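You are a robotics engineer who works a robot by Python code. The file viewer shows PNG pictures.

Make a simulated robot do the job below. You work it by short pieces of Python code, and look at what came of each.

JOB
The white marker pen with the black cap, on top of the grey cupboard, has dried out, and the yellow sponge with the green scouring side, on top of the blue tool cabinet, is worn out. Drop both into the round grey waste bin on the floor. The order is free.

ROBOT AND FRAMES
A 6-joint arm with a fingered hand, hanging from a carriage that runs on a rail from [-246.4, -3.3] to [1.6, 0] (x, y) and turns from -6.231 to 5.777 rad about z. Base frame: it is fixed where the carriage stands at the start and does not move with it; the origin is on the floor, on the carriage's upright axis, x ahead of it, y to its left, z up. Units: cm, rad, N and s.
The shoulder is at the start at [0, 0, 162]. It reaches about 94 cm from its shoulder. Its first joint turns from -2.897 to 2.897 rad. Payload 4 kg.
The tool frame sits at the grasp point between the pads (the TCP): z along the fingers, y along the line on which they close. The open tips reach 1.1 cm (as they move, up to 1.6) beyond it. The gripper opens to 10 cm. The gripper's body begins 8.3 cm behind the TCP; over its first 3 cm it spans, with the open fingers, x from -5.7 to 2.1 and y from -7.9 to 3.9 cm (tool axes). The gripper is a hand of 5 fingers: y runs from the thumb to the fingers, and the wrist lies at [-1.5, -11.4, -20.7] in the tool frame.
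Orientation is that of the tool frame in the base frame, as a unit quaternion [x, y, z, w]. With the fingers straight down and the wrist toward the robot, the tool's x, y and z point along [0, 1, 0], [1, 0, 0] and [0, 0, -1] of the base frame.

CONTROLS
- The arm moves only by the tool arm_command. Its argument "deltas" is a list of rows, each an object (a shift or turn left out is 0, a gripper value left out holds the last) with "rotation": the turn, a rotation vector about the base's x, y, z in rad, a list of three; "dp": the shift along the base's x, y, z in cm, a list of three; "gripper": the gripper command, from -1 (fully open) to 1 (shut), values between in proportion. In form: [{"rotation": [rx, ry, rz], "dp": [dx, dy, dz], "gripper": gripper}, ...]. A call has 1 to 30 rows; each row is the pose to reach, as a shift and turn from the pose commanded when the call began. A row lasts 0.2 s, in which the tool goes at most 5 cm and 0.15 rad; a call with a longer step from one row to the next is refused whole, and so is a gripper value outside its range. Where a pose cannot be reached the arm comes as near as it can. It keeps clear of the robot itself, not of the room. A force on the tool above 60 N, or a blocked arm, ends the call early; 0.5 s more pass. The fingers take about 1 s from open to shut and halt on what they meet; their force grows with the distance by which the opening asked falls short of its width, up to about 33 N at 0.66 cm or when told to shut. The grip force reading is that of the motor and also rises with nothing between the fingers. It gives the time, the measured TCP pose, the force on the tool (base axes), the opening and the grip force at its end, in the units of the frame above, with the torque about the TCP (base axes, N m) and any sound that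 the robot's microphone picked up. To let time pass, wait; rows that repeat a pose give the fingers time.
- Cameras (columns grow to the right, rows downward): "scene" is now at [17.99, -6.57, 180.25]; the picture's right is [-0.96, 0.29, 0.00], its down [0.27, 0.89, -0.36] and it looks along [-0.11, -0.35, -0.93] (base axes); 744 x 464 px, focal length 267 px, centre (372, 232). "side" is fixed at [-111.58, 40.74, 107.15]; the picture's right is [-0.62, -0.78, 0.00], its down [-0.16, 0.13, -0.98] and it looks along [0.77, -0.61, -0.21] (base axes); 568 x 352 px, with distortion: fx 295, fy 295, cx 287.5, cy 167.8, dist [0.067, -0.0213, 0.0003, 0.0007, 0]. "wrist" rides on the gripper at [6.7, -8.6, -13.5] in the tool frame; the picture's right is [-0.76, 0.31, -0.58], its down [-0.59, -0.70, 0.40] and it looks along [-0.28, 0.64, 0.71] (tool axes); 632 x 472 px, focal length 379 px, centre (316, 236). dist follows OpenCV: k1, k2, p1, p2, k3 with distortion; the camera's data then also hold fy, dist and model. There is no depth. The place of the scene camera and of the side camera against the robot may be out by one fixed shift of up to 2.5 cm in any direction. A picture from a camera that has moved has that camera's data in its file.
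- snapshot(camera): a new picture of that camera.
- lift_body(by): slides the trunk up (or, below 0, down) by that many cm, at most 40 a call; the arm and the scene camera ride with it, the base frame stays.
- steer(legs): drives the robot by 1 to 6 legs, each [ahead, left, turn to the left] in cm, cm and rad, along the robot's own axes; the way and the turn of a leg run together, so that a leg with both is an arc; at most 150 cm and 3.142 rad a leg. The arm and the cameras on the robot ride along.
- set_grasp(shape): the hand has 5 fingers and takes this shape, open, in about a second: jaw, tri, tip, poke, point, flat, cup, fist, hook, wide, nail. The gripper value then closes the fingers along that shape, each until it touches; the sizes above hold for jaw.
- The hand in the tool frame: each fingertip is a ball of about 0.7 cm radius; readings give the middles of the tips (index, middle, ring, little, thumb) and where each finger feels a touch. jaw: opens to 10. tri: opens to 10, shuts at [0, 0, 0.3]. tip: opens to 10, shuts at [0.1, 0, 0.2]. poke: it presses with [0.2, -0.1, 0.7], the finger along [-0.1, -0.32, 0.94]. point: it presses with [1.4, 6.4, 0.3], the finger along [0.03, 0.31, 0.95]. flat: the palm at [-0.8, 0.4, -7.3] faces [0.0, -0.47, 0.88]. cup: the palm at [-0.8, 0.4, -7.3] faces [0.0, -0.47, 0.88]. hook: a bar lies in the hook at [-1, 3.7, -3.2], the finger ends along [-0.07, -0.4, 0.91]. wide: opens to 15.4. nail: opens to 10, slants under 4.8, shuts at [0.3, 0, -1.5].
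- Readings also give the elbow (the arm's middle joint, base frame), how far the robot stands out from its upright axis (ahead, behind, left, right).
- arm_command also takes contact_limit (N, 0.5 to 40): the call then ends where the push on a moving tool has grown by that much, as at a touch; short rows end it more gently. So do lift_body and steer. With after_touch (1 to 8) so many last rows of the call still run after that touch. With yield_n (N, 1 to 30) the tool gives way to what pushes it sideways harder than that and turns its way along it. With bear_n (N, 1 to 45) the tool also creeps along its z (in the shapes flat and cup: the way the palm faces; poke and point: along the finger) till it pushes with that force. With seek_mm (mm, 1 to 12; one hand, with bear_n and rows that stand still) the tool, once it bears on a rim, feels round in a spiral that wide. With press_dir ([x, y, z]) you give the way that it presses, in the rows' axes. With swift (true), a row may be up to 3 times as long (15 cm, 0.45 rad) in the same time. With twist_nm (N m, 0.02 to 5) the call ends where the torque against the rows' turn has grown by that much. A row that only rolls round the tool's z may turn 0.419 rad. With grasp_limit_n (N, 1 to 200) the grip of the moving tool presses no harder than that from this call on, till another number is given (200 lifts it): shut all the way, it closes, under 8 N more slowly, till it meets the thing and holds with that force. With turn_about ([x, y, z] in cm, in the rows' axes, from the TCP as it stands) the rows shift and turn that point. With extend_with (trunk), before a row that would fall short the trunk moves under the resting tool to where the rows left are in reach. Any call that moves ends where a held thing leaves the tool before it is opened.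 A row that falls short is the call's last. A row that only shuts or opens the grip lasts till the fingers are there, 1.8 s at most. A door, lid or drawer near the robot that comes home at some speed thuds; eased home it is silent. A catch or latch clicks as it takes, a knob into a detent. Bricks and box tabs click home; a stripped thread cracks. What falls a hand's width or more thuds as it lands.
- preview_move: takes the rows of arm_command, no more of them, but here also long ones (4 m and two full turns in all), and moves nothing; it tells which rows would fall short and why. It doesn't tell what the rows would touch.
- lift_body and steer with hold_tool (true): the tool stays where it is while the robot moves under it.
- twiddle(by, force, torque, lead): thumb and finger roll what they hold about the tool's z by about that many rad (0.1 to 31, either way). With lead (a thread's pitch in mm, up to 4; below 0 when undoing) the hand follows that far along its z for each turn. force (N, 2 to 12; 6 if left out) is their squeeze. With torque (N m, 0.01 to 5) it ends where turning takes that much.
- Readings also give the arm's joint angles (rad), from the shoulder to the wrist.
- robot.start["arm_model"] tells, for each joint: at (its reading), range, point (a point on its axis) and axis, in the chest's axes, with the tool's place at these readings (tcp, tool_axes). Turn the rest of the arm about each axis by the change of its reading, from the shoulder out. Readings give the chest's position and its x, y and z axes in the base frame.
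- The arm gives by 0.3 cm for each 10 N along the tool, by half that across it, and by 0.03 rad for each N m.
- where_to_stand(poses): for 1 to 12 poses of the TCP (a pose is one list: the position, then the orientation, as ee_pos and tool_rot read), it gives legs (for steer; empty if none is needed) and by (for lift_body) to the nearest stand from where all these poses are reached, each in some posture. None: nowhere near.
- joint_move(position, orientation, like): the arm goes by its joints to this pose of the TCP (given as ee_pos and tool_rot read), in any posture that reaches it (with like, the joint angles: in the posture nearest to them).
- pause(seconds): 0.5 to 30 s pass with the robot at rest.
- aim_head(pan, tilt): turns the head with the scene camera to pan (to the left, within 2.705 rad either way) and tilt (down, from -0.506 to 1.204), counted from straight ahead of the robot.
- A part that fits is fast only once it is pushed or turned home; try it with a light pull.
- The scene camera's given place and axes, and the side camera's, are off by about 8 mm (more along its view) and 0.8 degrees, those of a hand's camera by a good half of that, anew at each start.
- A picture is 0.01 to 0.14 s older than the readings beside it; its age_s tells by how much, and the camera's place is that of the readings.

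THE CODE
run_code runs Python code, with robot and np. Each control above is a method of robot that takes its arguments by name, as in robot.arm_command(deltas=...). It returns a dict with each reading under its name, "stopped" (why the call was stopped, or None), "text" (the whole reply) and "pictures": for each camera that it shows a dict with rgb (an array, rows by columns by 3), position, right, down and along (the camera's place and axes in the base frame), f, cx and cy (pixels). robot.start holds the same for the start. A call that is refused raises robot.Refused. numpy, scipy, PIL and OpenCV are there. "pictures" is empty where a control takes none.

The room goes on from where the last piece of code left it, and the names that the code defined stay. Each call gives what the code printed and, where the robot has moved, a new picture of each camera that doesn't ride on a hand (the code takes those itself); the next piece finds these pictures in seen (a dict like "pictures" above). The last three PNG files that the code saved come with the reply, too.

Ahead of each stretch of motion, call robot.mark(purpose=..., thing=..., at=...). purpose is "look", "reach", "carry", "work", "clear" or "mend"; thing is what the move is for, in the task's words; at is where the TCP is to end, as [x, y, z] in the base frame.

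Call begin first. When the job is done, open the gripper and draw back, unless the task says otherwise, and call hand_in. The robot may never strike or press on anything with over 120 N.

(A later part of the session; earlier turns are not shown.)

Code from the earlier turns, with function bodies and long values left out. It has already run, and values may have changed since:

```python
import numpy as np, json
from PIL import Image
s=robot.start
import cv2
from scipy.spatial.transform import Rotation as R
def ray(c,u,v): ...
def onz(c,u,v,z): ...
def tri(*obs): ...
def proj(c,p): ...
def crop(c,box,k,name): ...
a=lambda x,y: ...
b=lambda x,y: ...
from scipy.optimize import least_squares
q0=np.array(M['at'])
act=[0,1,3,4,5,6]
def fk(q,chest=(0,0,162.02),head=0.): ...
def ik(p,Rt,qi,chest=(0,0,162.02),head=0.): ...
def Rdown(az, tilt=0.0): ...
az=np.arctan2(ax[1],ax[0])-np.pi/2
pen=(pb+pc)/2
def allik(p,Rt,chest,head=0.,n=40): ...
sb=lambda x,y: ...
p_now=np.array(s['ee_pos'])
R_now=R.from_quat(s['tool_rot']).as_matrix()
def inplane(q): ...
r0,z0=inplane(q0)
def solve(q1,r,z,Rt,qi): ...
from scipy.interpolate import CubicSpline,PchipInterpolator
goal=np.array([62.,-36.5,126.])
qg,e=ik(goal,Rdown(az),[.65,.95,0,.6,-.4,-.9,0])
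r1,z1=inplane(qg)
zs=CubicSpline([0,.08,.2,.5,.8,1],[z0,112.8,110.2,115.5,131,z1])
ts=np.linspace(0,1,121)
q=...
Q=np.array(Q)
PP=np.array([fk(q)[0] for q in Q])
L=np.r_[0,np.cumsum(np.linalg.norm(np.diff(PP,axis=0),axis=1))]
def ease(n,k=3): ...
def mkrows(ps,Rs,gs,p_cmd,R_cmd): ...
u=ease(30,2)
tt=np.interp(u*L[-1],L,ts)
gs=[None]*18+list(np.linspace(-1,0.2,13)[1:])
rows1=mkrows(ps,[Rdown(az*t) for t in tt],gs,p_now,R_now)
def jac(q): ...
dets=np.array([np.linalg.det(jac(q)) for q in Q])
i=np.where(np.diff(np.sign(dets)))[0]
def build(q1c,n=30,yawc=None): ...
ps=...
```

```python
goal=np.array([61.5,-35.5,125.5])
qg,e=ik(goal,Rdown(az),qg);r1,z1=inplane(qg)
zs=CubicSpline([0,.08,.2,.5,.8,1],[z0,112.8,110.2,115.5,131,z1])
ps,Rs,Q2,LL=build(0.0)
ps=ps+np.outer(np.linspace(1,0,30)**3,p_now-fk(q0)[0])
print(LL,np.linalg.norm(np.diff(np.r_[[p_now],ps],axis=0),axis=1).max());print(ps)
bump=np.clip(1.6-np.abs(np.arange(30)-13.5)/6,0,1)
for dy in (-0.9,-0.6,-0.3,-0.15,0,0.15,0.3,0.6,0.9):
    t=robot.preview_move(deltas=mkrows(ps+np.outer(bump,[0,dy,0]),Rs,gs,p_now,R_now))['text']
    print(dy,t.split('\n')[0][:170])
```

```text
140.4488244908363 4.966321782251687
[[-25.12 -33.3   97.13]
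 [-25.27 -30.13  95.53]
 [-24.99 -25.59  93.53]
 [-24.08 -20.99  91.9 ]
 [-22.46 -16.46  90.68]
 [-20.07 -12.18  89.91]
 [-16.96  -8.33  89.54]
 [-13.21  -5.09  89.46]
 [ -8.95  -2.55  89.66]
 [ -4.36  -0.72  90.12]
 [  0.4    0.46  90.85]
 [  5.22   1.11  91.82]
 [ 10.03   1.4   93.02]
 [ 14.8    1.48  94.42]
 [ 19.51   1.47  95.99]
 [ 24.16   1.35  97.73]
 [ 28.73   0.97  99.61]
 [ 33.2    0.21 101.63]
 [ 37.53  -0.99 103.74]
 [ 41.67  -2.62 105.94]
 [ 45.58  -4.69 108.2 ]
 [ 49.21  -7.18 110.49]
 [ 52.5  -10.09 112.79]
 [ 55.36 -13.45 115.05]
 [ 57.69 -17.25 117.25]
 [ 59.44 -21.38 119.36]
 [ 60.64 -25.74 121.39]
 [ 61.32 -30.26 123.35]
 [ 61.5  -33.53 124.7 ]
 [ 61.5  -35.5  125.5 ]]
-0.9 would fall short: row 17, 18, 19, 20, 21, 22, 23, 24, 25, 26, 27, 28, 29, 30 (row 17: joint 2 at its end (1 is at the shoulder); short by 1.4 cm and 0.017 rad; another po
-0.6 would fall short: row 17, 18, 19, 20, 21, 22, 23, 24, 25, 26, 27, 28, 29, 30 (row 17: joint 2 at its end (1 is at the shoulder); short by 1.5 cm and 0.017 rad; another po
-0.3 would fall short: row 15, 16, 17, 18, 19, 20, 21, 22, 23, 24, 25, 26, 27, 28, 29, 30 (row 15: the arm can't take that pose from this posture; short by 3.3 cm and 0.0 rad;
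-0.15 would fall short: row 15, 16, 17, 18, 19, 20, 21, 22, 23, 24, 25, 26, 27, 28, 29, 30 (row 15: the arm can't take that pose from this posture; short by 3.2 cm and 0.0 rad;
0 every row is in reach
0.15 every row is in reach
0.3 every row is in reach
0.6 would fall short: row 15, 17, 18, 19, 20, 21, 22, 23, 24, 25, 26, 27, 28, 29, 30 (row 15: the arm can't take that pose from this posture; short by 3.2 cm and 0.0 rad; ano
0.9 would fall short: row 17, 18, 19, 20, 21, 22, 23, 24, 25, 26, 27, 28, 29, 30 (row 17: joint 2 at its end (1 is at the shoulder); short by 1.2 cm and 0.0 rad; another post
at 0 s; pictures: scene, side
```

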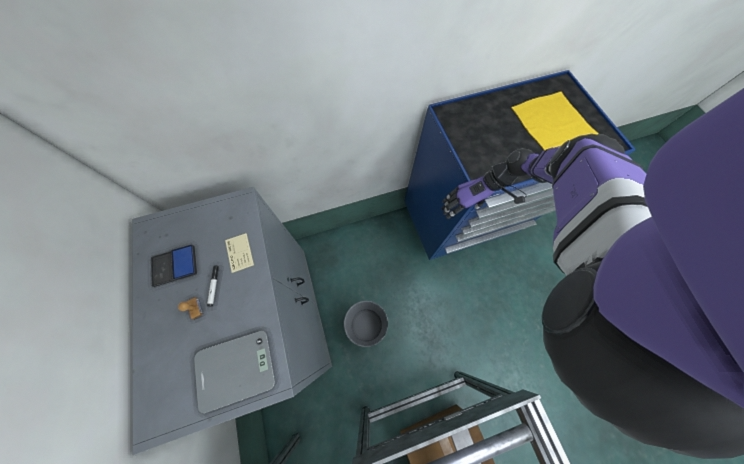

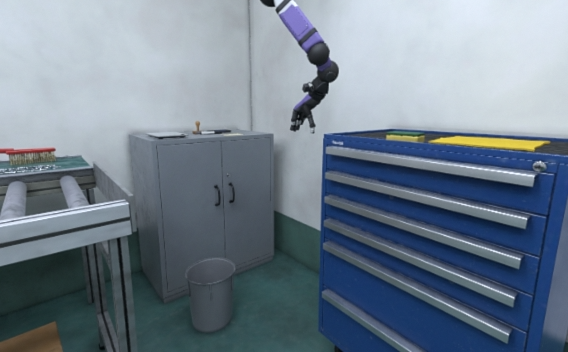

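```python
from scipy.interpolate import interp1d
base=np.r_[[p_now],ps];yaws=np.r_[0,[np.arctan2(Rm[1,1],Rm[0,1]) for Rm in Rs]]
cs=CubicSpline(np.arange(31),np.c_[base,yaws])
def variant(ph,dy):
    k=np.arange(1,31.);kk=k+ph*np.sin(np.pi*k/30)
    v=cs(kk);pp=v[:,:3]+np.outer(bump,[0,dy,0])
    return pp,[Rdown(y) for y in v[:,3]]
dys=(-0.45,-0.3,-0.15,0,0.15,0.3,0.45,0.6)
for ph in (-0.5,-0.375,-0.25,-0.125,0,0.125,0.25,0.375):
    out=''
    for dy in dys:
        pp,RR=variant(ph,dy)
        t=robot.preview_move(deltas=mkrows(pp,RR,gs,p_now,R_now))['text']
        out+=' OK' if t.startswith('every') else '  .'
    print('%6.3f'%ph,out,pp[13:15,0],np.linalg.norm(np.diff(pp,axis=0),axis=1).max().round(2))
```

```text
-0.500   .  .  .  . OK OK  .  . [12.43 17.16] 5.28
-0.375   .  .  .  . OK OK  .  . [13.03 17.75] 5.2
-0.250   .  .  .  . OK OK  .  . [13.62 18.33] 5.13
-0.125   .  .  . OK OK OK  .  . [14.21 18.92] 5.08
 0.000   .  .  . OK OK OK  .  . [14.8  19.51] 5.05
 0.125   .  .  . OK  .  .  .  . [15.39 20.09] 5.1
 0.250   . OK OK OK  .  .  .  . [15.97 20.67] 5.16
 0.375   .  . OK OK OK  .  .  . [16.56 21.26] 5.21
at 0 s; pictures: scene, side
```

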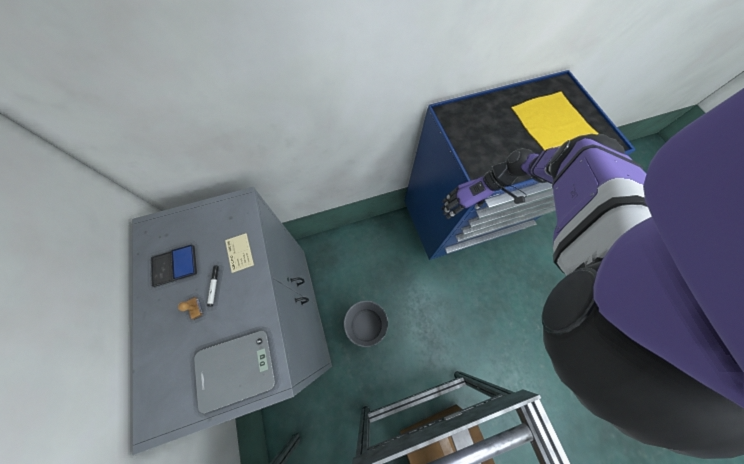

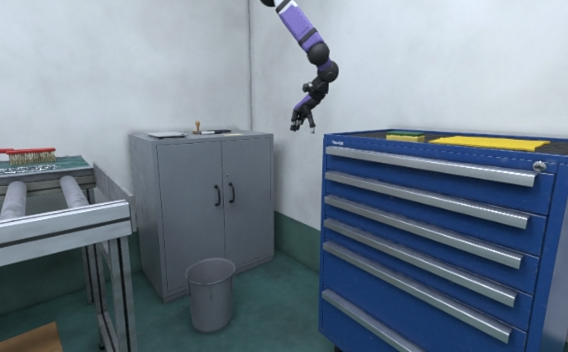

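```python
def jpath(qa,qb,chest=(0,0,162.02),show=False):
    P=np.array([fk(qa+(qb-qa)*t,chest)[0] for t in np.linspace(0,1,21)])
    d=P[-1]-P[0];u=np.clip((P-P[0])@d/(d@d),0,1);dev=np.linalg.norm(P-P[0]-np.outer(u,d),axis=1).max()
    if show: print(P[::2])
    return round(dev,1),round(min(P[0,2],P[-1,2])-P[:,2].min(),1)
print('direct',jpath(q0,qg,show=True))
for k in (16,24,32,40,48,56):
    print(k,PP[k],jpath(Q[k],qg))
jpath(Q[40],qg,show=True)
for k in (72,80,88,96): print(k,PP[k],jpath(q0,Q[k]))
```

```text
[[-24.9  -35.08  98.16]
 [-20.89 -24.86  87.67]
 [-13.26 -14.25  79.58]
 [ -2.05  -4.75  74.73]
 [ 11.83   2.04  73.69]
 [ 26.72   4.93  76.48]
 [ 40.74   3.42  82.64]
 [ 52.16  -2.28  91.35]
 [ 59.79 -11.41 101.76]
 [ 62.98 -22.9  113.22]
 [ 61.5  -35.5  125.5 ]]
direct (np.float64(54.1), np.float64(24.5))
16 [-18.89 -18.9   90.27] (np.float64(43.2), np.float64(12.3))
24 [-13.96 -12.62  89.5 ] (np.float64(38.0), np.float64(8.9))
32 [-8.1  -7.58 89.61] (np.float64(32.9), np.float64(6.4))
40 [-1.54 -3.84 90.38] (np.float64(28.1), np.float64(4.4))
48 [ 5.51 -1.45 91.75] (np.float64(23.5), np.float64(2.9))
56 [12.86 -0.42 93.66] (np.float64(19.2), np.float64(1.6))
[[ -1.54  -3.84  90.38]
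 [  6.08   0.57  87.42]
 [ 14.82   3.43  86.07]
 [ 24.11   4.43  86.35]
 [ 33.38   3.42  88.2 ]
 [ 42.07   0.43  91.52]
 [ 49.64  -4.42  96.18]
 [ 55.67 -10.84 102.05]
 [ 59.8  -18.47 108.98]
 [ 61.79 -26.86 116.83]
 [ 61.5  -35.5  125.5 ]]
72 [27.71 -2.36 98.92] (np.float64(18.9), np.float64(15.2))
80 [ 34.88  -5.15 102.24] (np.float64(23.4), np.float64(16.8))
88 [ 41.75  -8.97 106.03] (np.float64(28.8), np.float64(18.4))
96 [ 48.27 -13.68 110.3 ] (np.float64(35.2), np.float64(20.1))
at 0 s; pictures: none, as the robot has not moved
```

```python
tA=0.42
zs=CubicSpline([0,.07,.16,.3,tA],[z0,113.2,110.6,115.5,124.5])
tsA=np.linspace(0,tA,61);QA=[];q=q0.copy()
for t in tsA:
    q=solve(q0[0]+(qg[0]-q0[0])*t,r0+(r1-r0)*t,float(zs(t)),Rdown(az*t*0.5),q);QA.append(q)
QA=np.array(QA);PA=np.array([fk(q)[0] for q in QA])
LA=np.r_[0,np.cumsum(np.linalg.norm(np.diff(PA,axis=0),axis=1))];print(LA[-1],QA[:,1].min(),QA[-1],[round(np.linalg.det(jac(q)),3) for q in QA[::10]])
n=16;tt=np.interp(ease(n,2)*LA[-1],LA,tsA)
psA=np.array([[np.interp(t,tsA,PA[:,k]) for k in range(3)] for t in tt]);print(psA)
print(np.linalg.norm(np.diff(np.r_[[p_now],psA],axis=0),axis=1).max())
rowsA=mkrows(psA,[Rdown(az*t*0.5) for t in tt],[None]*6+list(np.linspace(-1,0.2,11)[1:]),p_now,R_now)
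print(robot.preview_move(deltas=rowsA)['text'])
goal=np.array([63.,-36.5,126.]);qg,e=ik(goal,Rdown(az),qg);print(qg,e)
print(jpath(QA[-1],qg,show=True))
```

```text
56.10783779499734 -1.1873845444226945 [-0.11 -1.12  0.    2.23  0.11 -0.46  0.08] [np.float64(0.416), np.float64(0.951), np.float64(1.219), np.float64(1.282), np.float64(1.1), np.float64(0.74), np.float64(0.352)]
[[-24.71 -33.72  97.19]
 [-24.26 -31.43  95.63]
 [-23.36 -28.16  93.66]
 [-22.13 -24.82  92.  ]
 [-20.56 -21.45  90.76]
 [-18.62 -18.11  90.04]
 [-16.35 -14.91  89.94]
 [-13.82 -11.97  90.46]
 [-11.09  -9.35  91.51]
 [ -8.24  -7.08  92.98]
 [ -5.32  -5.16  94.75]
 [ -2.35  -3.55  96.75]
 [  0.66  -2.24  98.91]
 [  3.71  -1.21 101.16]
 [  5.9   -0.63 102.81]
 [  7.23  -0.34 103.8 ]]
3.9266596821902704
would fall short: row 9, 10, 11, 12, 13, 14, 15, 16 (row 9: joint 2 at its end (1 is at the shoulder); short by 2.0 cm and 0.0 rad; another posture of the arm reaches the last pose; with extend_with the robot looks for a place from which the rows are in reach)
fingertips at the last pose, as now bent (base frame): [[12.8, 0.1, 103.8], [12.9, -1.6, 103.4], [12.8, -3.3, 103.8], [12.3, -4.8, 105.9], [1.4, 0.0, 103.5]]
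[ 0.68  0.91  0.    0.93 -0.71 -1.15  0.29] 2.6169325412510887e-11
[[  7.23  -0.34 103.8 ]
 [ 13.07   1.59  99.93]
 [ 20.     2.38  97.25]
 [ 27.61   1.79  95.92]
 [ 35.46  -0.28  96.02]
 [ 43.07  -3.84  97.62]
 [ 49.96  -8.78 100.7 ]
 [ 55.7  -14.87 105.21]
 [ 59.95 -21.78 111.04]
 [ 62.44 -29.14 118.04]
 [ 63.   -36.5  126.  ]]
(np.float64(23.1), np.float64(8.0))
at 0 s; pictures: scene, side
```

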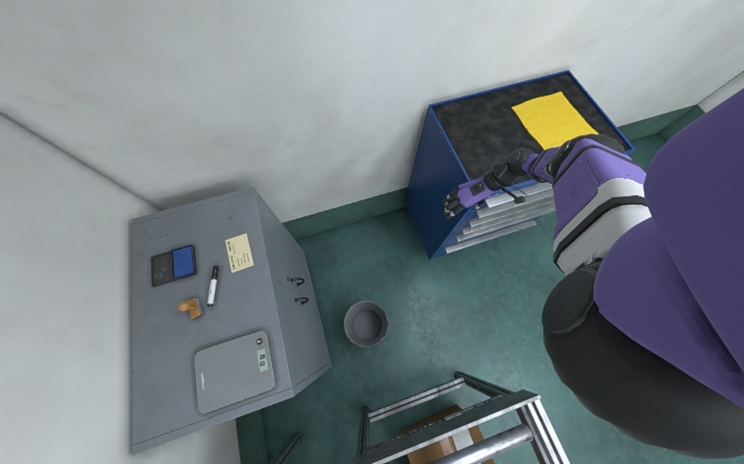

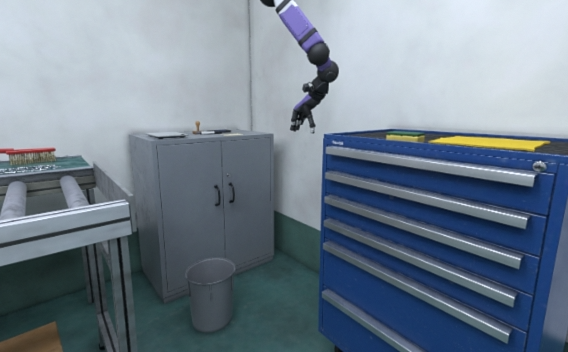

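```python
tA=0.43
zs=CubicSpline([0,.07,.17,.3,tA],[z0,113.0,110.0,112.0,119.5])
tsA=np.linspace(0,tA,61);QA=[];q=q0.copy()
for t in tsA:
    q=solve(q0[0]+(qg[0]-q0[0])*t*1.1,r0+(r1-r0)*t,float(zs(t)),Rdown(az*t*0.5),q);QA.append(q)
QA=np.array(QA);PA=np.array([fk(q)[0] for q in QA])
LA=np.r_[0,np.cumsum(np.linalg.norm(np.diff(PA,axis=0),axis=1))];print(LA[-1],QA[5:,1].min(),QA[-1],[round(float(np.linalg.det(jac(q))),3) for q in QA[::10]])
n=14;tt=np.interp(ease(n,2)*LA[-1],LA,tsA)
psA=np.array([[np.interp(t,tsA,PA[:,k]) for k in range(3)] for t in tt]);print(psA)
print(np.linalg.norm(np.diff(np.r_[[p_now],psA],axis=0),axis=1).max())
rowsA=mkrows(psA,[Rdown(az*t*0.5) for t in tt],[None]*4+list(np.linspace(-1,0.2,11)[1:]),p_now,R_now)
print(robot.preview_move(deltas=rowsA)['text'])
for B in ([50,-26,126],[52,-28,126],[55,-30,126],[48,-30,125],[45,-28,125],[55,-33,127]):
    qb,e=ik(np.array(B,float),Rdown(az),qg);print(B,qb,round(e,2),jpath(QA[-1],qb))
qb,e=ik(np.array([52,-28,126.]),Rdown(az),qg);jpath(QA[-1],qb,show=True)
```

```text
56.55040707420857 -1.1503326564337644 [-0.04 -1.02  0.    2.06  0.06 -0.4   0.05] [0.416, 0.939, 1.205, 1.237, 1.054, 0.719, 0.337]
[[-24.72 -33.5   97.  ]
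 [-24.26 -30.81  95.17]
 [-23.25 -26.91  92.94]
 [-21.79 -22.92  91.19]
 [-19.83 -18.94  89.99]
 [-17.38 -15.1   89.36]
 [-14.48 -11.53  89.25]
 [-11.19  -8.35  89.66]
 [ -7.6   -5.62  90.58]
 [ -3.83  -3.4   91.97]
 [  0.04  -1.69  93.79]
 [  3.91  -0.49  95.96]
 [  6.64   0.1   97.7 ]
 [  8.26   0.35  98.8 ]]
4.599689923421533
every row is in reach
fingertips at the last pose, as now bent (base frame): [[13.8, 0.8, 98.8], [13.9, -0.9, 98.4], [13.8, -2.6, 98.8], [13.3, -4.1, 100.9], [2.5, 0.7, 98.5]]
[50, -26, 126] [ 0.73  0.54  0.    1.65 -1.48 -1.28  1.08] 3.18 (np.float64(19.9), np.float64(0.6))
[52, -28, 126] [ 0.74  0.63  0.    1.53 -1.48 -1.27  1.06] 1.78 (np.float64(20.8), np.float64(1.0))
[55, -30, 126] [ 0.73  0.72  0.    1.39 -1.42 -1.27  1.  ] 0.0 (np.float64(21.5), np.float64(1.6))
[48, -30, 125] [ 0.82  0.55  0.    1.6  -1.48 -1.23  1.  ] 2.85 (np.float64(20.8), np.float64(0.7))
[45, -28, 125] [ 0.83  0.43  0.    1.76 -1.48 -1.22  1.  ] 4.52 (np.float64(19.8), np.float64(0.2))
[55, -33, 127] [ 0.78  0.77  0.    1.31 -1.39 -1.25  0.93] 0.0 (np.float64(22.3), np.float64(2.0))
[[  8.26   0.35  98.8 ]
 [ 14.89   3.99  97.86]
 [ 21.72   6.15  98.04]
 [ 28.4    6.71  99.15]
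 [ 34.67   5.67 101.01]
 [ 40.29   3.06 103.51]
 [ 45.08  -1.01 106.57]
 [ 48.88  -6.41 110.17]
 [ 51.54 -12.94 114.37]
 [ 52.94 -20.37 119.25]
 [ 52.98 -28.37 124.91]]
at 0 s; pictures: scene, side
```

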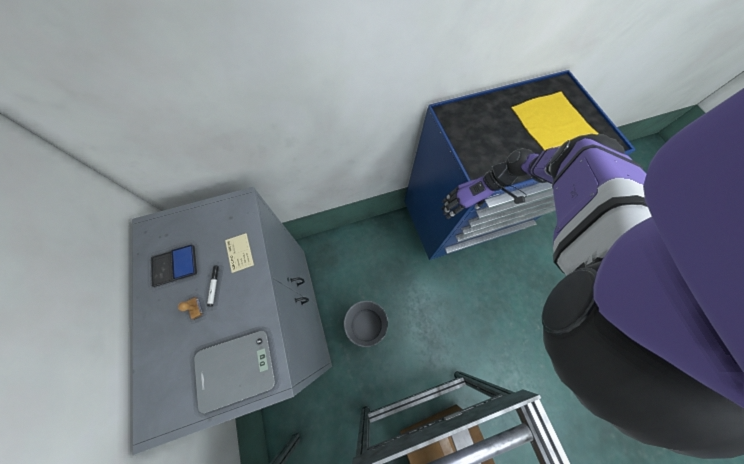

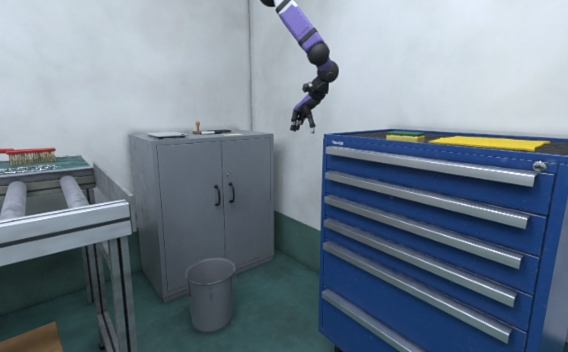

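```python
for B,h,tl in (([55,-24,125],-0.4,0.),([55,-24,125],-0.35,0.1),([55,-26,125],-0.38,0.1),([56,-28,125],-0.4,0.1),([53,-25,125],-0.38,0.1),([53,-28,125],-0.42,0.1)):
    qb,e=ik(np.array(B,float),Rdown(h,tl),qg);print(B,h,tl,qb,round(e,2),jpath(QA[-1],qb))
B=np.array([55,-26,125.]);RB=Rdown(-0.38,0.1);qb,e=ik(B,RB,qg);jpath(QA[-1],qb,show=True)
for zc in (138,136,134):
  for dx in (0,1.5):
    print(zc,dx,ik(pen+[dx,0,-0.5],Rdown(az),qg,(0,0,zc)))
```

```text
[55, -24, 125] -0.4 0.0 [ 0.6   0.6   0.    1.58 -1.36 -1.45  1.2 ] 0.0 (np.float64(19.3), np.float64(1.1))
[55, -24, 125] -0.35 0.1 [ 0.6   0.47  0.    1.72 -0.97 -1.37  0.78] 0.0 (np.float64(16.4), np.float64(0.6))
[55, -26, 125] -0.38 0.1 [ 0.62  0.47  0.    1.69 -0.88 -1.36  0.69] 0.0 (np.float64(16.4), np.float64(0.8))
[56, -28, 125] -0.4 0.1 [ 0.61  0.5   0.    1.64 -0.71 -1.35  0.53] 0.0 (np.float64(16.1), np.float64(1.1))
[53, -25, 125] -0.38 0.1 [ 0.65  0.47  0.    1.75 -1.15 -1.37  0.94] 0.0 (np.float64(17.5), np.float64(0.5))
[53, -28, 125] -0.42 0.1 [ 0.68  0.47  0.    1.71 -1.   -1.36  0.8 ] 0.0 (np.float64(17.3), np.float64(0.6))
[[  8.26   0.35  98.8 ]
 [ 14.4    2.45  98.06]
 [ 20.76   3.46  98.19]
 [ 27.1    3.32  99.15]
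 [ 33.21   2.01 100.86]
 [ 38.88  -0.42 103.27]
 [ 43.94  -3.93 106.35]
 [ 48.22  -8.39 110.07]
 [ 51.57 -13.68 114.41]
 [ 53.86 -19.62 119.39]
 [ 55.   -26.   125.  ]]
138 0 (array([ 0.64,  1.07,  0.  ,  0.2 , -0.31, -0.64, -0.15]), np.float64(0.01945326632118984))
138 1.5 (array([ 0.62,  1.07,  0.  ,  0.2 , -0.28, -0.63, -0.15]), np.float64(0.9896149560757568))
136 0 (array([ 0.65,  0.97,  0.  ,  0.48, -0.36, -0.81, -0.07]), np.float64(5.83102244102627e-14))
136 1.5 (array([ 0.62,  1.1 ,  0.  ,  0.2 , -0.3 , -0.67, -0.13]), np.float64(0.3487065719014367))
134 0 (array([ 0.65,  0.94,  0.  ,  0.59, -0.4 , -0.89, -0.02]), np.float64(2.127028478298576e-12))
134 1.5 (array([ 0.63,  1.05,  0.  ,  0.37, -0.34, -0.79, -0.08]), np.float64(5.5590288168197475e-14))
at 0 s; pictures: none, as the robot has not moved
```

```python
def show(r,keys=('stopped','time_s','ee_pos','tool_rot','ft_force','opening','finger_force','fingertips','joint angles','chest position')):
    print(r['text'])
B=np.array([56,-28,126.]);RB=Rdown(-0.4,0.1);qb,e=ik(B,RB,qg);print(qb,jpath(QA[-1],qb))
robot.mark(purpose='reach',thing='white marker pen with the black cap',at=[64.5,-37.5,90.5])
r=robot.arm_command(deltas=rowsA);show(r)
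PA_pics=r['pictures']
if r['stopped'] is None and np.linalg.norm(np.array(r['ee_pos'])-psA[-1])<1:
    r=robot.joint_move(position=B.tolist(),orientation=R.from_matrix(RB).as_quat().tolist(),like=qb.tolist());show(r)
    W1=robot.snapshot(camera='wrist')['pictures']['wrist'];Image.fromarray(W1['rgb']).save('a.png');r1_=r
```

```text
[ 0.63  0.52  0.    1.64 -0.83 -1.36  0.65] (np.float64(16.9), np.float64(1.0))
time_s: 3.3
ee_pos: [8.41, 0.21, 98.89]
tool_rot: [0.723, 0.691, -0.003, -0.001]
ft_force: [0.2, -0.4, 0.1]
moment: [0.01, -0.02, -0.02]
opening: 4.24
finger_force: 6.4
shape: jaw
fingertips: [[0.57, 2.76, 0.42], [-1.05, 2.69, 0.36], [-2.68, 2.75, 0.11], [-4.35, 2.97, -1.15], [0.05, -2.99, 0.29]]
joint angles: [-0.056, -1.016, 0.0, 2.061, 0.07, -0.403, 0.052]
elbow: [-29.51, -1.48, 139.21]
joints allow a turn about the tool's z of: [1.047, -1.047]
trunk travel left (down, up): [-57.3, 2.7]
robot x, y, heading: [-0.07, -0.11, 0.001]
stands out: [26.5, 36.6, 9.4, 11.4]
chest position: [-0.05, -0.02, 162.02]
chest axes: [[1.0, 0.0, 0.0], [0.0, 1.0, 0.0], [0.0, 0.0, 1.0]]
head pan, tilt: [-1.868, 1.201]
time_s: 7.8
ee_pos: [55.95, -27.95, 125.9]
tool_rot: [0.832, 0.553, 0.026, 0.041]
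ft_force: [0.0, 0.2, 0.2]
moment: [0.03, -0.02, 0.02]
opening: 3.93
finger_force: 0.0
shape: jaw
fingertips: [[0.55, 2.66, 0.33], [-1.1, 2.66, 0.3], [-2.68, 2.75, 0.11], [-4.18, 2.92, -1.19], [0.04, -2.9, 0.32]]
joint angles: [0.63, 0.527, 0.0, 1.634, -0.848, -1.363, 0.663]
elbow: [17.53, -12.88, 131.9]
trunk travel left (down, up): [-57.3, 2.7]
robot x, y, heading: [-0.07, -0.11, 0.001]
stands out: [61.2, 9.9, 9.9, 34.3]
chest position: [-0.05, -0.02, 161.98]
chest axes: [[1.0, 0.0, 0.0], [0.0, 1.0, 0.0], [0.0, 0.0, 1.0]]
head pan, tilt: [-1.868, 1.201]
at 8 s; pictures: scene, side, a.png
```

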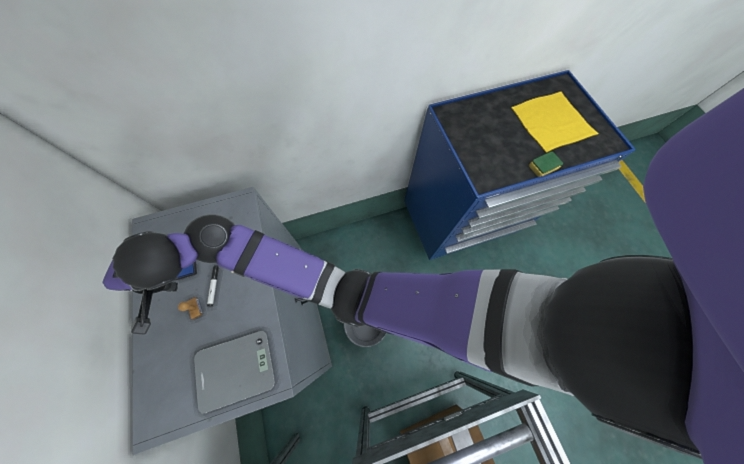

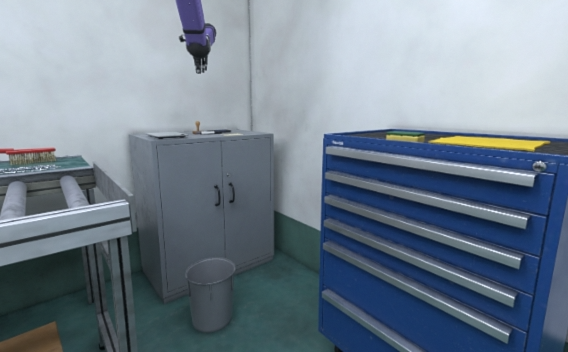

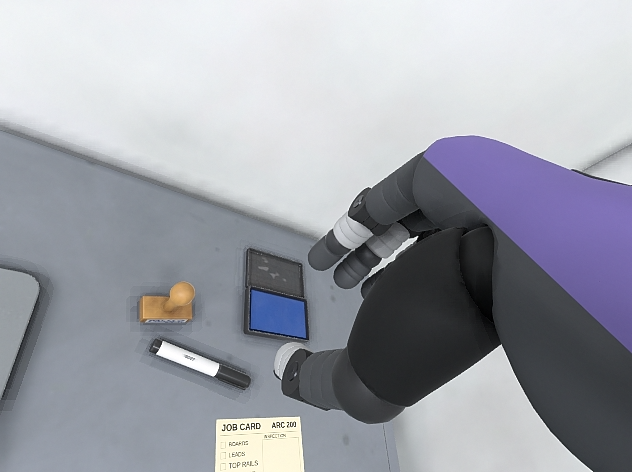

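```python
S1=seen['scene'];D1=seen['side']
print(tri((W1,150,345),a(400,545)),tri((W1,250,382),a(424,381)))
r=robot.lift_body(by=-28);show(r);r2_=r
W2=robot.snapshot(camera='wrist')['pictures']['wrist'];Image.fromarray(W2['rgb']).resize((1264,944),Image.LANCZOS).save('a.png')
crop(W1,(120,240,330,472),5,'b.png')
crop(S1,(510,135,590,195),12,'c.png')
```

```text
(array([ 62.73, -29.05,  96.36]), array([0.14, 0.14])) (array([ 60.44, -42.05,  94.87]), array([0.24, 0.24]))
time_s: 11.9
ee_pos: [55.98, -27.9, 98.11]
tool_rot: [0.832, 0.553, 0.026, 0.041]
ft_force: [0.3, -0.5, 0.1]
moment: [0.01, 0.02, 0.01]
opening: 3.93
finger_force: 0.0
shape: jaw
fingertips: [[0.55, 2.66, 0.33], [-1.1, 2.66, 0.3], [-2.68, 2.75, 0.11], [-4.18, 2.92, -1.19], [0.04, -2.9, 0.32]]
joint angles: [0.627, 0.52, 0.0, 1.634, -0.813, -1.36, 0.63]
elbow: [17.71, -12.56, 104.21]
trunk travel left (down, up): [-29.3, 30.7]
robot x, y, heading: [-0.07, -0.11, 0.001]
stands out: [61.2, 9.9, 9.9, 34.3]
chest position: [-0.05, -0.06, 134.28]
chest axes: [[1.0, 0.0, 0.0], [0.0, 1.0, 0.0], [0.0, 0.0, 1.0]]
head pan, tilt: [-1.868, 1.201]
at 12 s; pictures: scene, side, a.png, b.png, c.png
```

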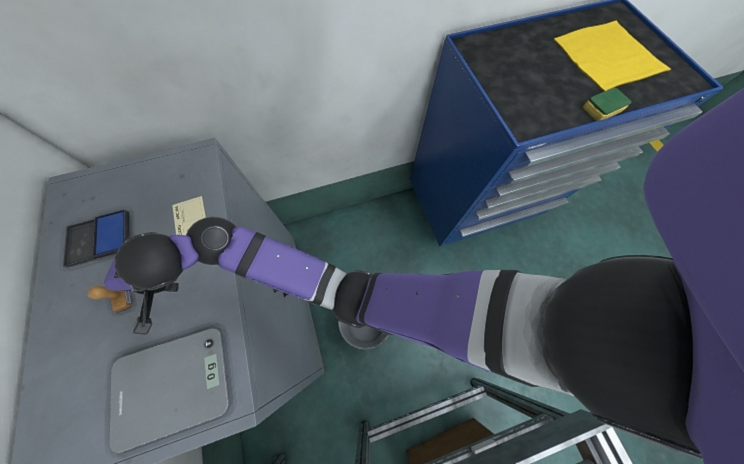

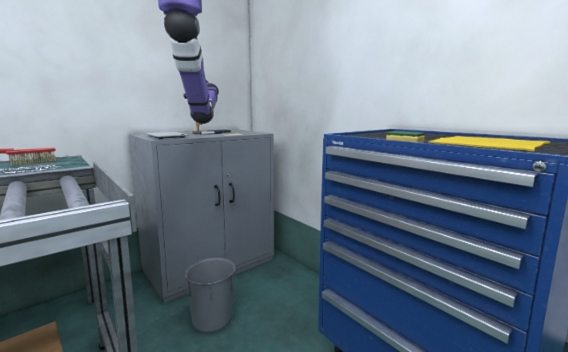

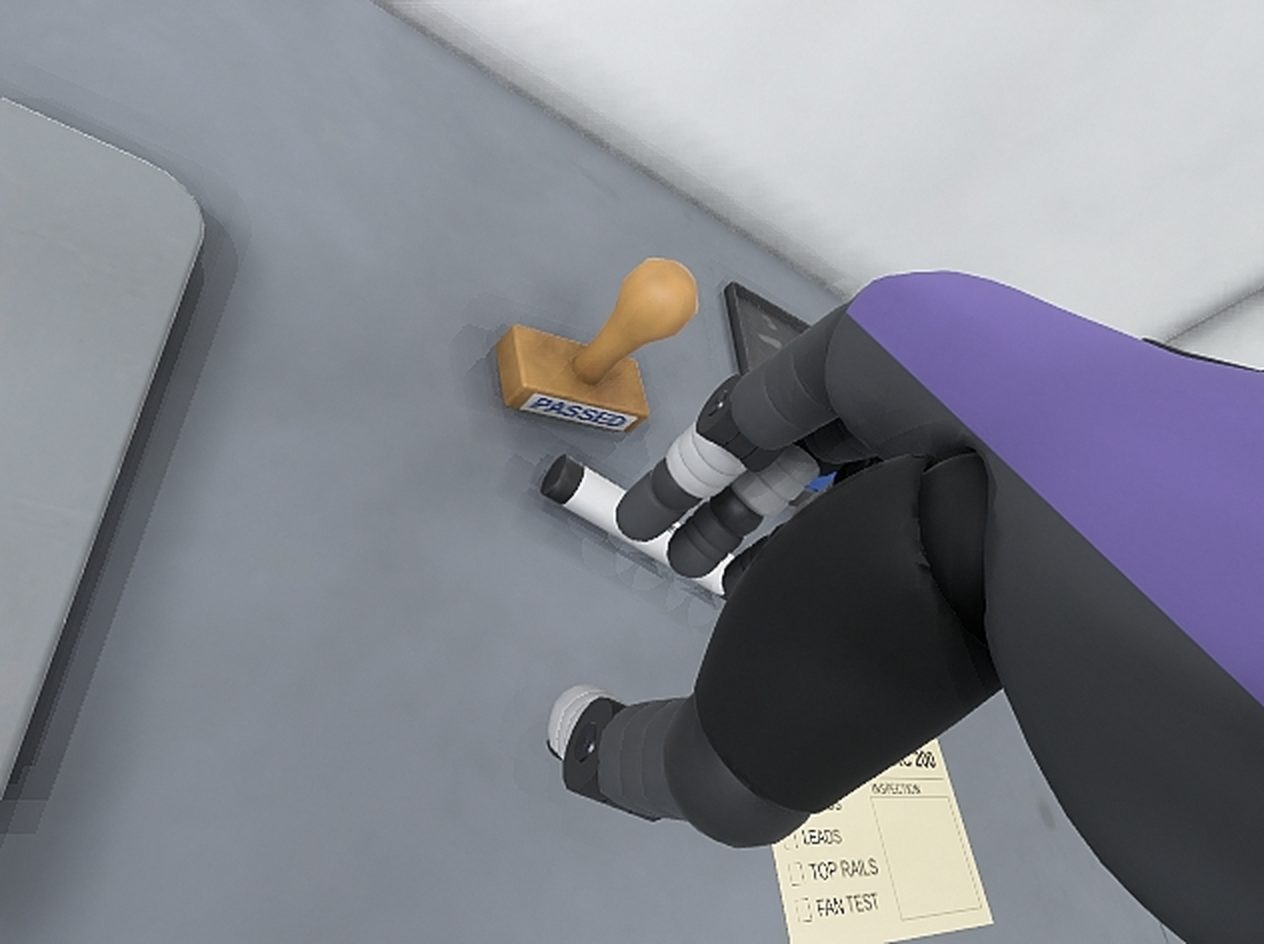

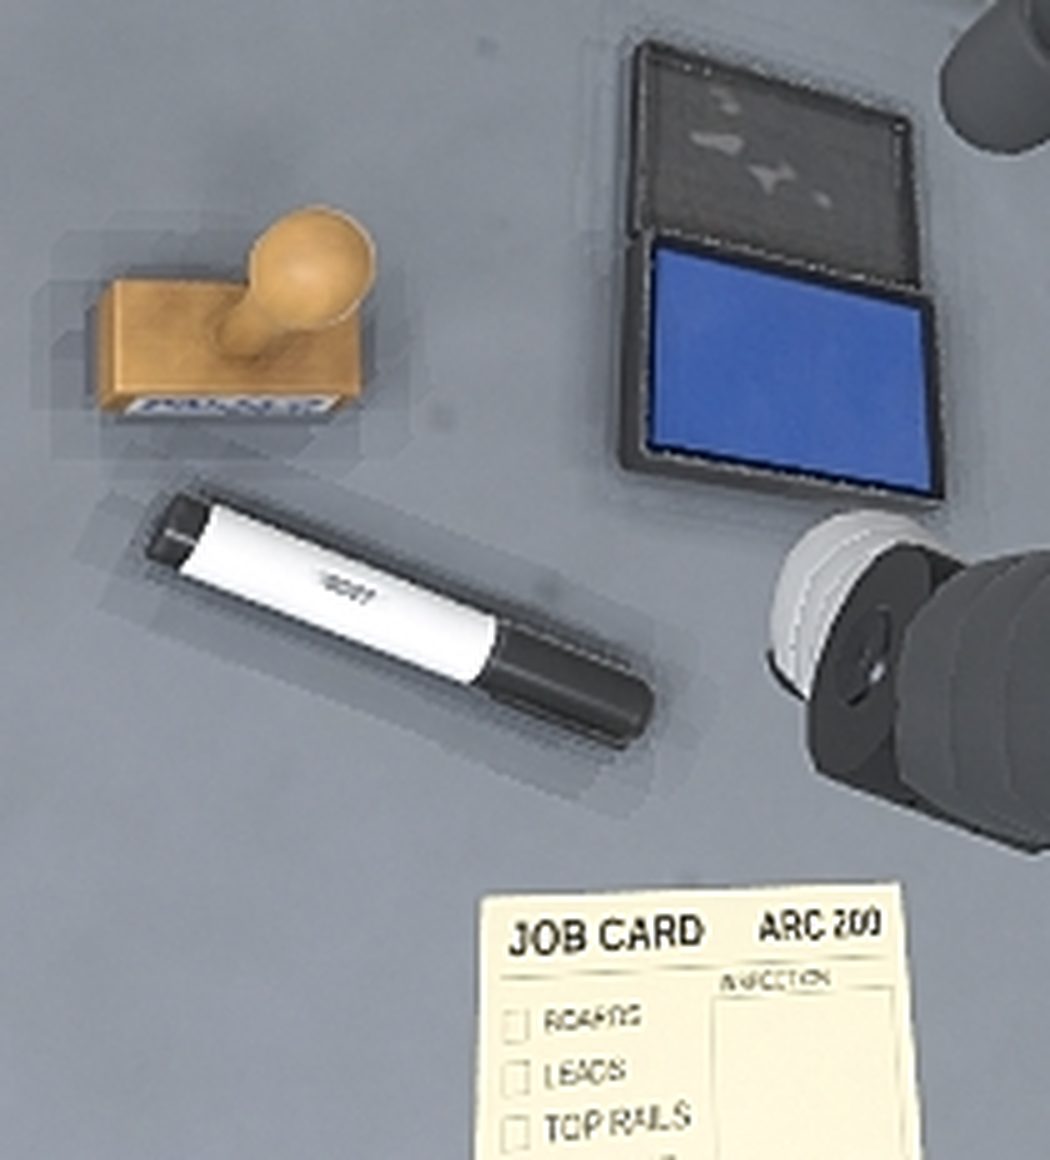

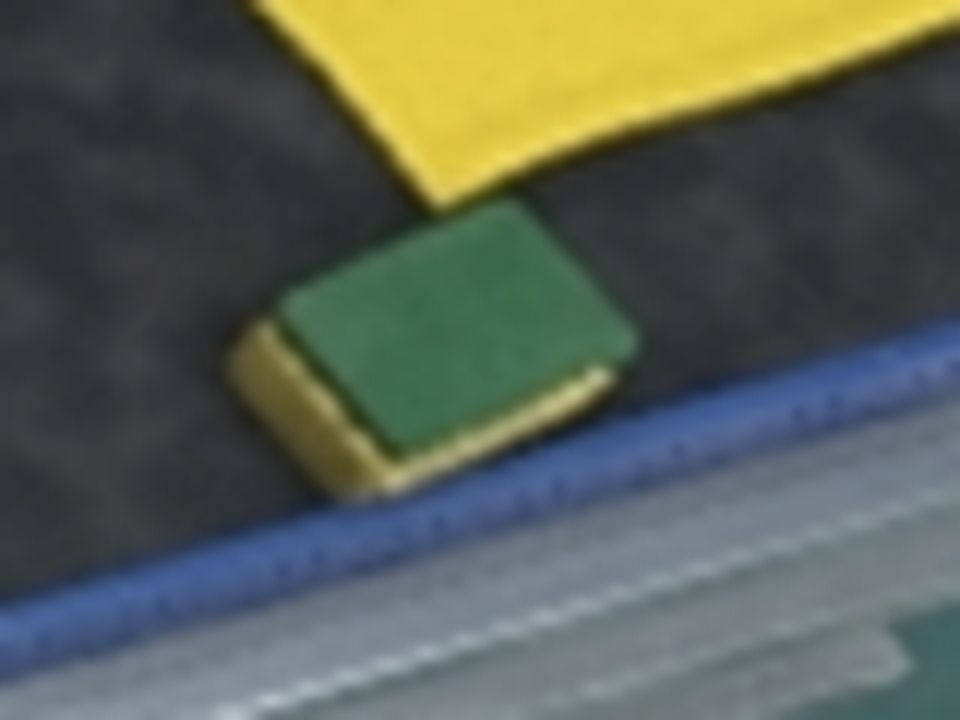

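```python
S2=seen['scene']
w1=lambda x,y:(W1,120+x/5-.5,240+y/5-.5)
w2=lambda x,y:(W2,x/2-.5,y/2-.5)
print('stamp top back-left',tri(w1(114,282),w2(514,324)))
print('stamp top front-left',tri(w1(116,392),w2(523,386)))
print('stamp top front-right',tri(w1(361,392),w2(650,415)))
print('stamp bottom front-left',tri(w1(100,410),w2(505,405)))
print('knob',tri(w1(312,267),w2(660,297)))
print('card corner',tri(w1(901,884),w2(935,728)) , 'inspection box tr',tri(w1(893,987),w2(945,797)),'tl',tri(w1(713,997),w2(872,797)))
print('checkbox leads',tri(w1(514,1078),w2(797,874)),'boards->',tri(w1(514,1133),w2(805,910)))
print('pad lid corner',tri(w1(640,42),w2(730,283)))
print('pen band mid',tri(w1(198,540),w2(577,487)))
def tool2base(r,p): return np.array(r['ee_pos'])+R.from_quat(r['tool_rot']).apply(p)
for t in r2_['fingertips']: print(t,(proj(W2,tool2base(r2_,t))+.5)*2)
crop(W2,(240,190,400,400),6,'a.png')
```

```text
stamp top back-left (array([ 69.99, -28.15,  91.79]), array([0.02, 0.02]))
stamp top front-left (array([ 67.33, -28.72,  91.62]), array([0.04, 0.04]))
stamp top front-right (array([ 68.38, -34.64,  91.72]), array([0.04, 0.04]))
stamp bottom front-left (array([ 67.32, -28.73,  90.3 ]), array([0.05, 0.05]))
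knob (array([ 69.29, -31.42,  96.45]), array([0.02, 0.02]))
card corner (array([ 57.78, -52.54,  90.02]), array([0.3, 0.3])) inspection box tr (array([ 55.  , -52.57,  89.52]), array([0.07, 0.07])) tl (array([ 54.65, -46.59,  89.85]), array([0.03, 0.03]))
checkbox leads (array([ 52.34, -41.08,  89.98]), array([0.54, 0.54])) boards-> (array([ 51.21, -41.09,  90.1 ]), array([0.52, 0.52]))
pad lid corner (array([ 82.38, -42.98,  90.35]), array([0.01, 0.01]))
pen band mid (array([ 64.27, -31.41,  90.94]), array([0., 0.]))
[0.55, 2.66, 0.33] [641.81 516.93]
[-1.1, 2.66, 0.3] [692.05 554.18]
[-2.68, 2.75, 0.11] [743.03 583.61]
[-4.18, 2.92, -1.19] [822.6 595.8]
[0.04, -2.9, 0.32] [577.64 737.23]
at 12 s; pictures: a.png
```

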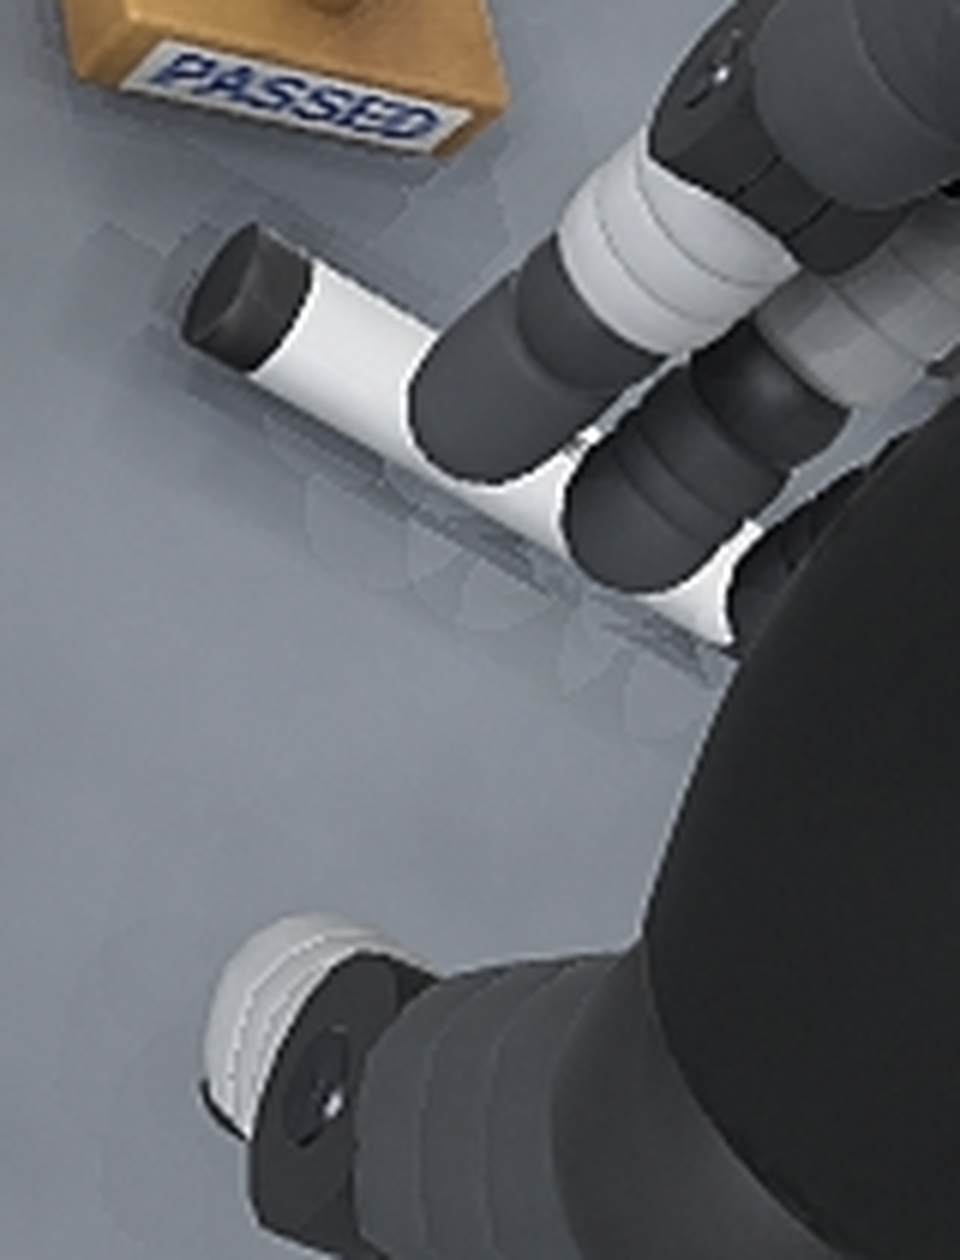

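```python
w3=lambda x,y:(W2,240+x/6-.5,190+y/6-.5)
for z in (90.5,90.7,90.9):
    e=[onz(*w1(*uv),z) for uv in ((213,505),(182,572),(496,618),(470,683),(163,525),(642,715))]
    m1=(e[0]+e[1])/2;m2=(e[2]+e[3])/2
    f=[onz(*w3(*uv),z) for uv in ((316,262),(250,374))]
    print(z,m1,m2,'W2',(f[0]+f[1])/2,'w',np.linalg.norm(e[0]-e[1]).round(2),np.linalg.norm(f[0]-f[1]).round(2),'ends',e[4],e[5],'az',np.arctan2(*(m1-m2)[1::-1])-np.pi/2,np.arctan2(*(e[4]-e[5])[1::-1])-np.pi/2)
print(onz(*w3(730,642),90.7),onz(*w3(250,374),90.7))
```

```text
90.5 [ 64.45 -31.52  90.5 ] [ 62.55 -39.16  90.5 ] W2 [ 64.64 -31.61  90.5 ] w 1.77 2.24 ends [ 64.66 -30.66  90.5 ] [ 61.31 -43.87  90.5 ] az -0.24477797096207343 -0.24856589120013606
90.7 [ 64.39 -31.47  90.7 ] [ 62.49 -39.07  90.7 ] W2 [ 64.49 -31.48  90.7 ] w 1.76 2.22 ends [ 64.59 -30.61  90.7 ] [ 61.26 -43.76  90.7 ] az -0.2447779709620741 -0.24856589120013606
90.9 [ 64.33 -31.41  90.9 ] [ 62.44 -38.99  90.9 ] W2 [ 64.34 -31.34  90.9 ] w 1.75 2.2 ends [ 64.53 -30.56  90.9 ] [ 61.21 -43.65  90.9 ] az -0.24477797096207388 -0.2485658912001365
[ 61.69 -38.55  90.7 ] [ 63.51 -30.96  90.7 ]
at 12 s; pictures: none, as the robot has not moved
```

```python
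from scipy.spatial.transform import Slerp
def cur(r): return np.array(r['ee_pos'],float),R.from_quat(r['tool_rot']).as_matrix()
def bez(ctrl,t):
    P=[np.array(c,float) for c in ctrl]
    while len(P)>1: P=[(1-t)*P[i]+t*P[i+1] for i in range(len(P)-1)]
    return P[0]
def curve(r,ctrl,Rt,n,k=2,g=None,rot_span=(0,1)):
    p,Rc=cur(r);T=np.linspace(0,1,200);C=np.array([bez([p]+list(ctrl),t) for t in T])
    L=np.r_[0,np.cumsum(np.linalg.norm(np.diff(C,axis=0),axis=1))];u=ease(n,k)
    ps=np.array([[np.interp(x*L[-1],L,C[:,j]) for j in range(3)] for x in u])
    sl=Slerp([0,1],R.from_matrix([Rc,Rt]));Rs=[sl(np.clip((x-rot_span[0])/(rot_span[1]-rot_span[0]),0,1)).as_matrix() for x in u]
    gs=g if g is not None else [None]*n
    return mkrows(ps,Rs,gs,p,Rc),ps,Rs
azp=-0.245;Rp=Rdown(azp);G=np.array([63.08,-36.7,90.9])
rows,ps,Rs=curve(r2_,[[62.5,-36.2,97.5],[G[0],G[1],93.3]],Rp,7)
print(ps);t=robot.preview_move(deltas=rows)['text'];print(t)
if t.startswith('every'):
    r=robot.arm_command(deltas=rows);show(r);r3_=r
    W3=robot.snapshot(camera='wrist')['pictures']['wrist']
    im=cv2.resize(W3['rgb'],None,fx=2,fy=2,interpolation=cv2.INTER_CUBIC)
    for p in ([64.56,-30.6,90.7],[61.26,-43.76,90.7],[64.4,-31.45,90.7],[62.49,-39.07,90.7]):
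        u=(proj(W3,p)+.5)*2;cv2.circle(im,(int(u[0]),int(u[1])),4,(255,0,0),-1)
    Image.fromarray(im).save('a.png')
```

```text
[[ 56.63 -28.73  98.04]
 [ 57.72 -30.11  97.86]
 [ 59.24 -32.03  97.46]
 [ 60.72 -33.89  96.79]
 [ 62.1  -35.58  95.63]
 [ 62.84 -36.45  94.3 ]
 [ 63.08 -36.7   93.3 ]]
every row is in reach
fingertips at the last pose, as now bent (base frame): [[65.9, -36.9, 92.8], [65.4, -38.5, 92.9], [65.2, -40.1, 93.1], [64.9, -41.6, 94.4], [60.4, -36.1, 92.9]]
time_s: 13.7
ee_pos: [63.01, -36.77, 93.36]
tool_rot: [0.789, 0.615, 0.003, -0.001]
ft_force: [-0.2, 0.8, 0.7]
moment: [-0.01, 0.02, -0.01]
opening: 3.93
finger_force: 0.2
shape: jaw
fingertips: [[0.55, 2.66, 0.33], [-1.1, 2.66, 0.3], [-2.68, 2.75, 0.11], [-4.18, 2.92, -1.19], [0.04, -2.9, 0.32]]
joint angles: [0.668, 0.86, 0.0, 0.86, -0.534, -1.054, 0.134]
elbow: [24.19, -19.13, 113.18]
joints allow a turn about the tool's z of: [1.047, -0.349]
trunk travel left (down, up): [-29.3, 30.7]
robot x, y, heading: [-0.07, -0.11, 0.001]
stands out: [68.9, 10.0, 9.9, 43.5]
chest position: [-0.05, -0.07, 134.28]
chest axes: [[1.0, 0.0, 0.0], [0.0, 1.0, -0.0001], [0.0, 0.0001, 1.0]]
head pan, tilt: [-1.868, 1.201]
at 14 s; pictures: scene, side, a.png
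```

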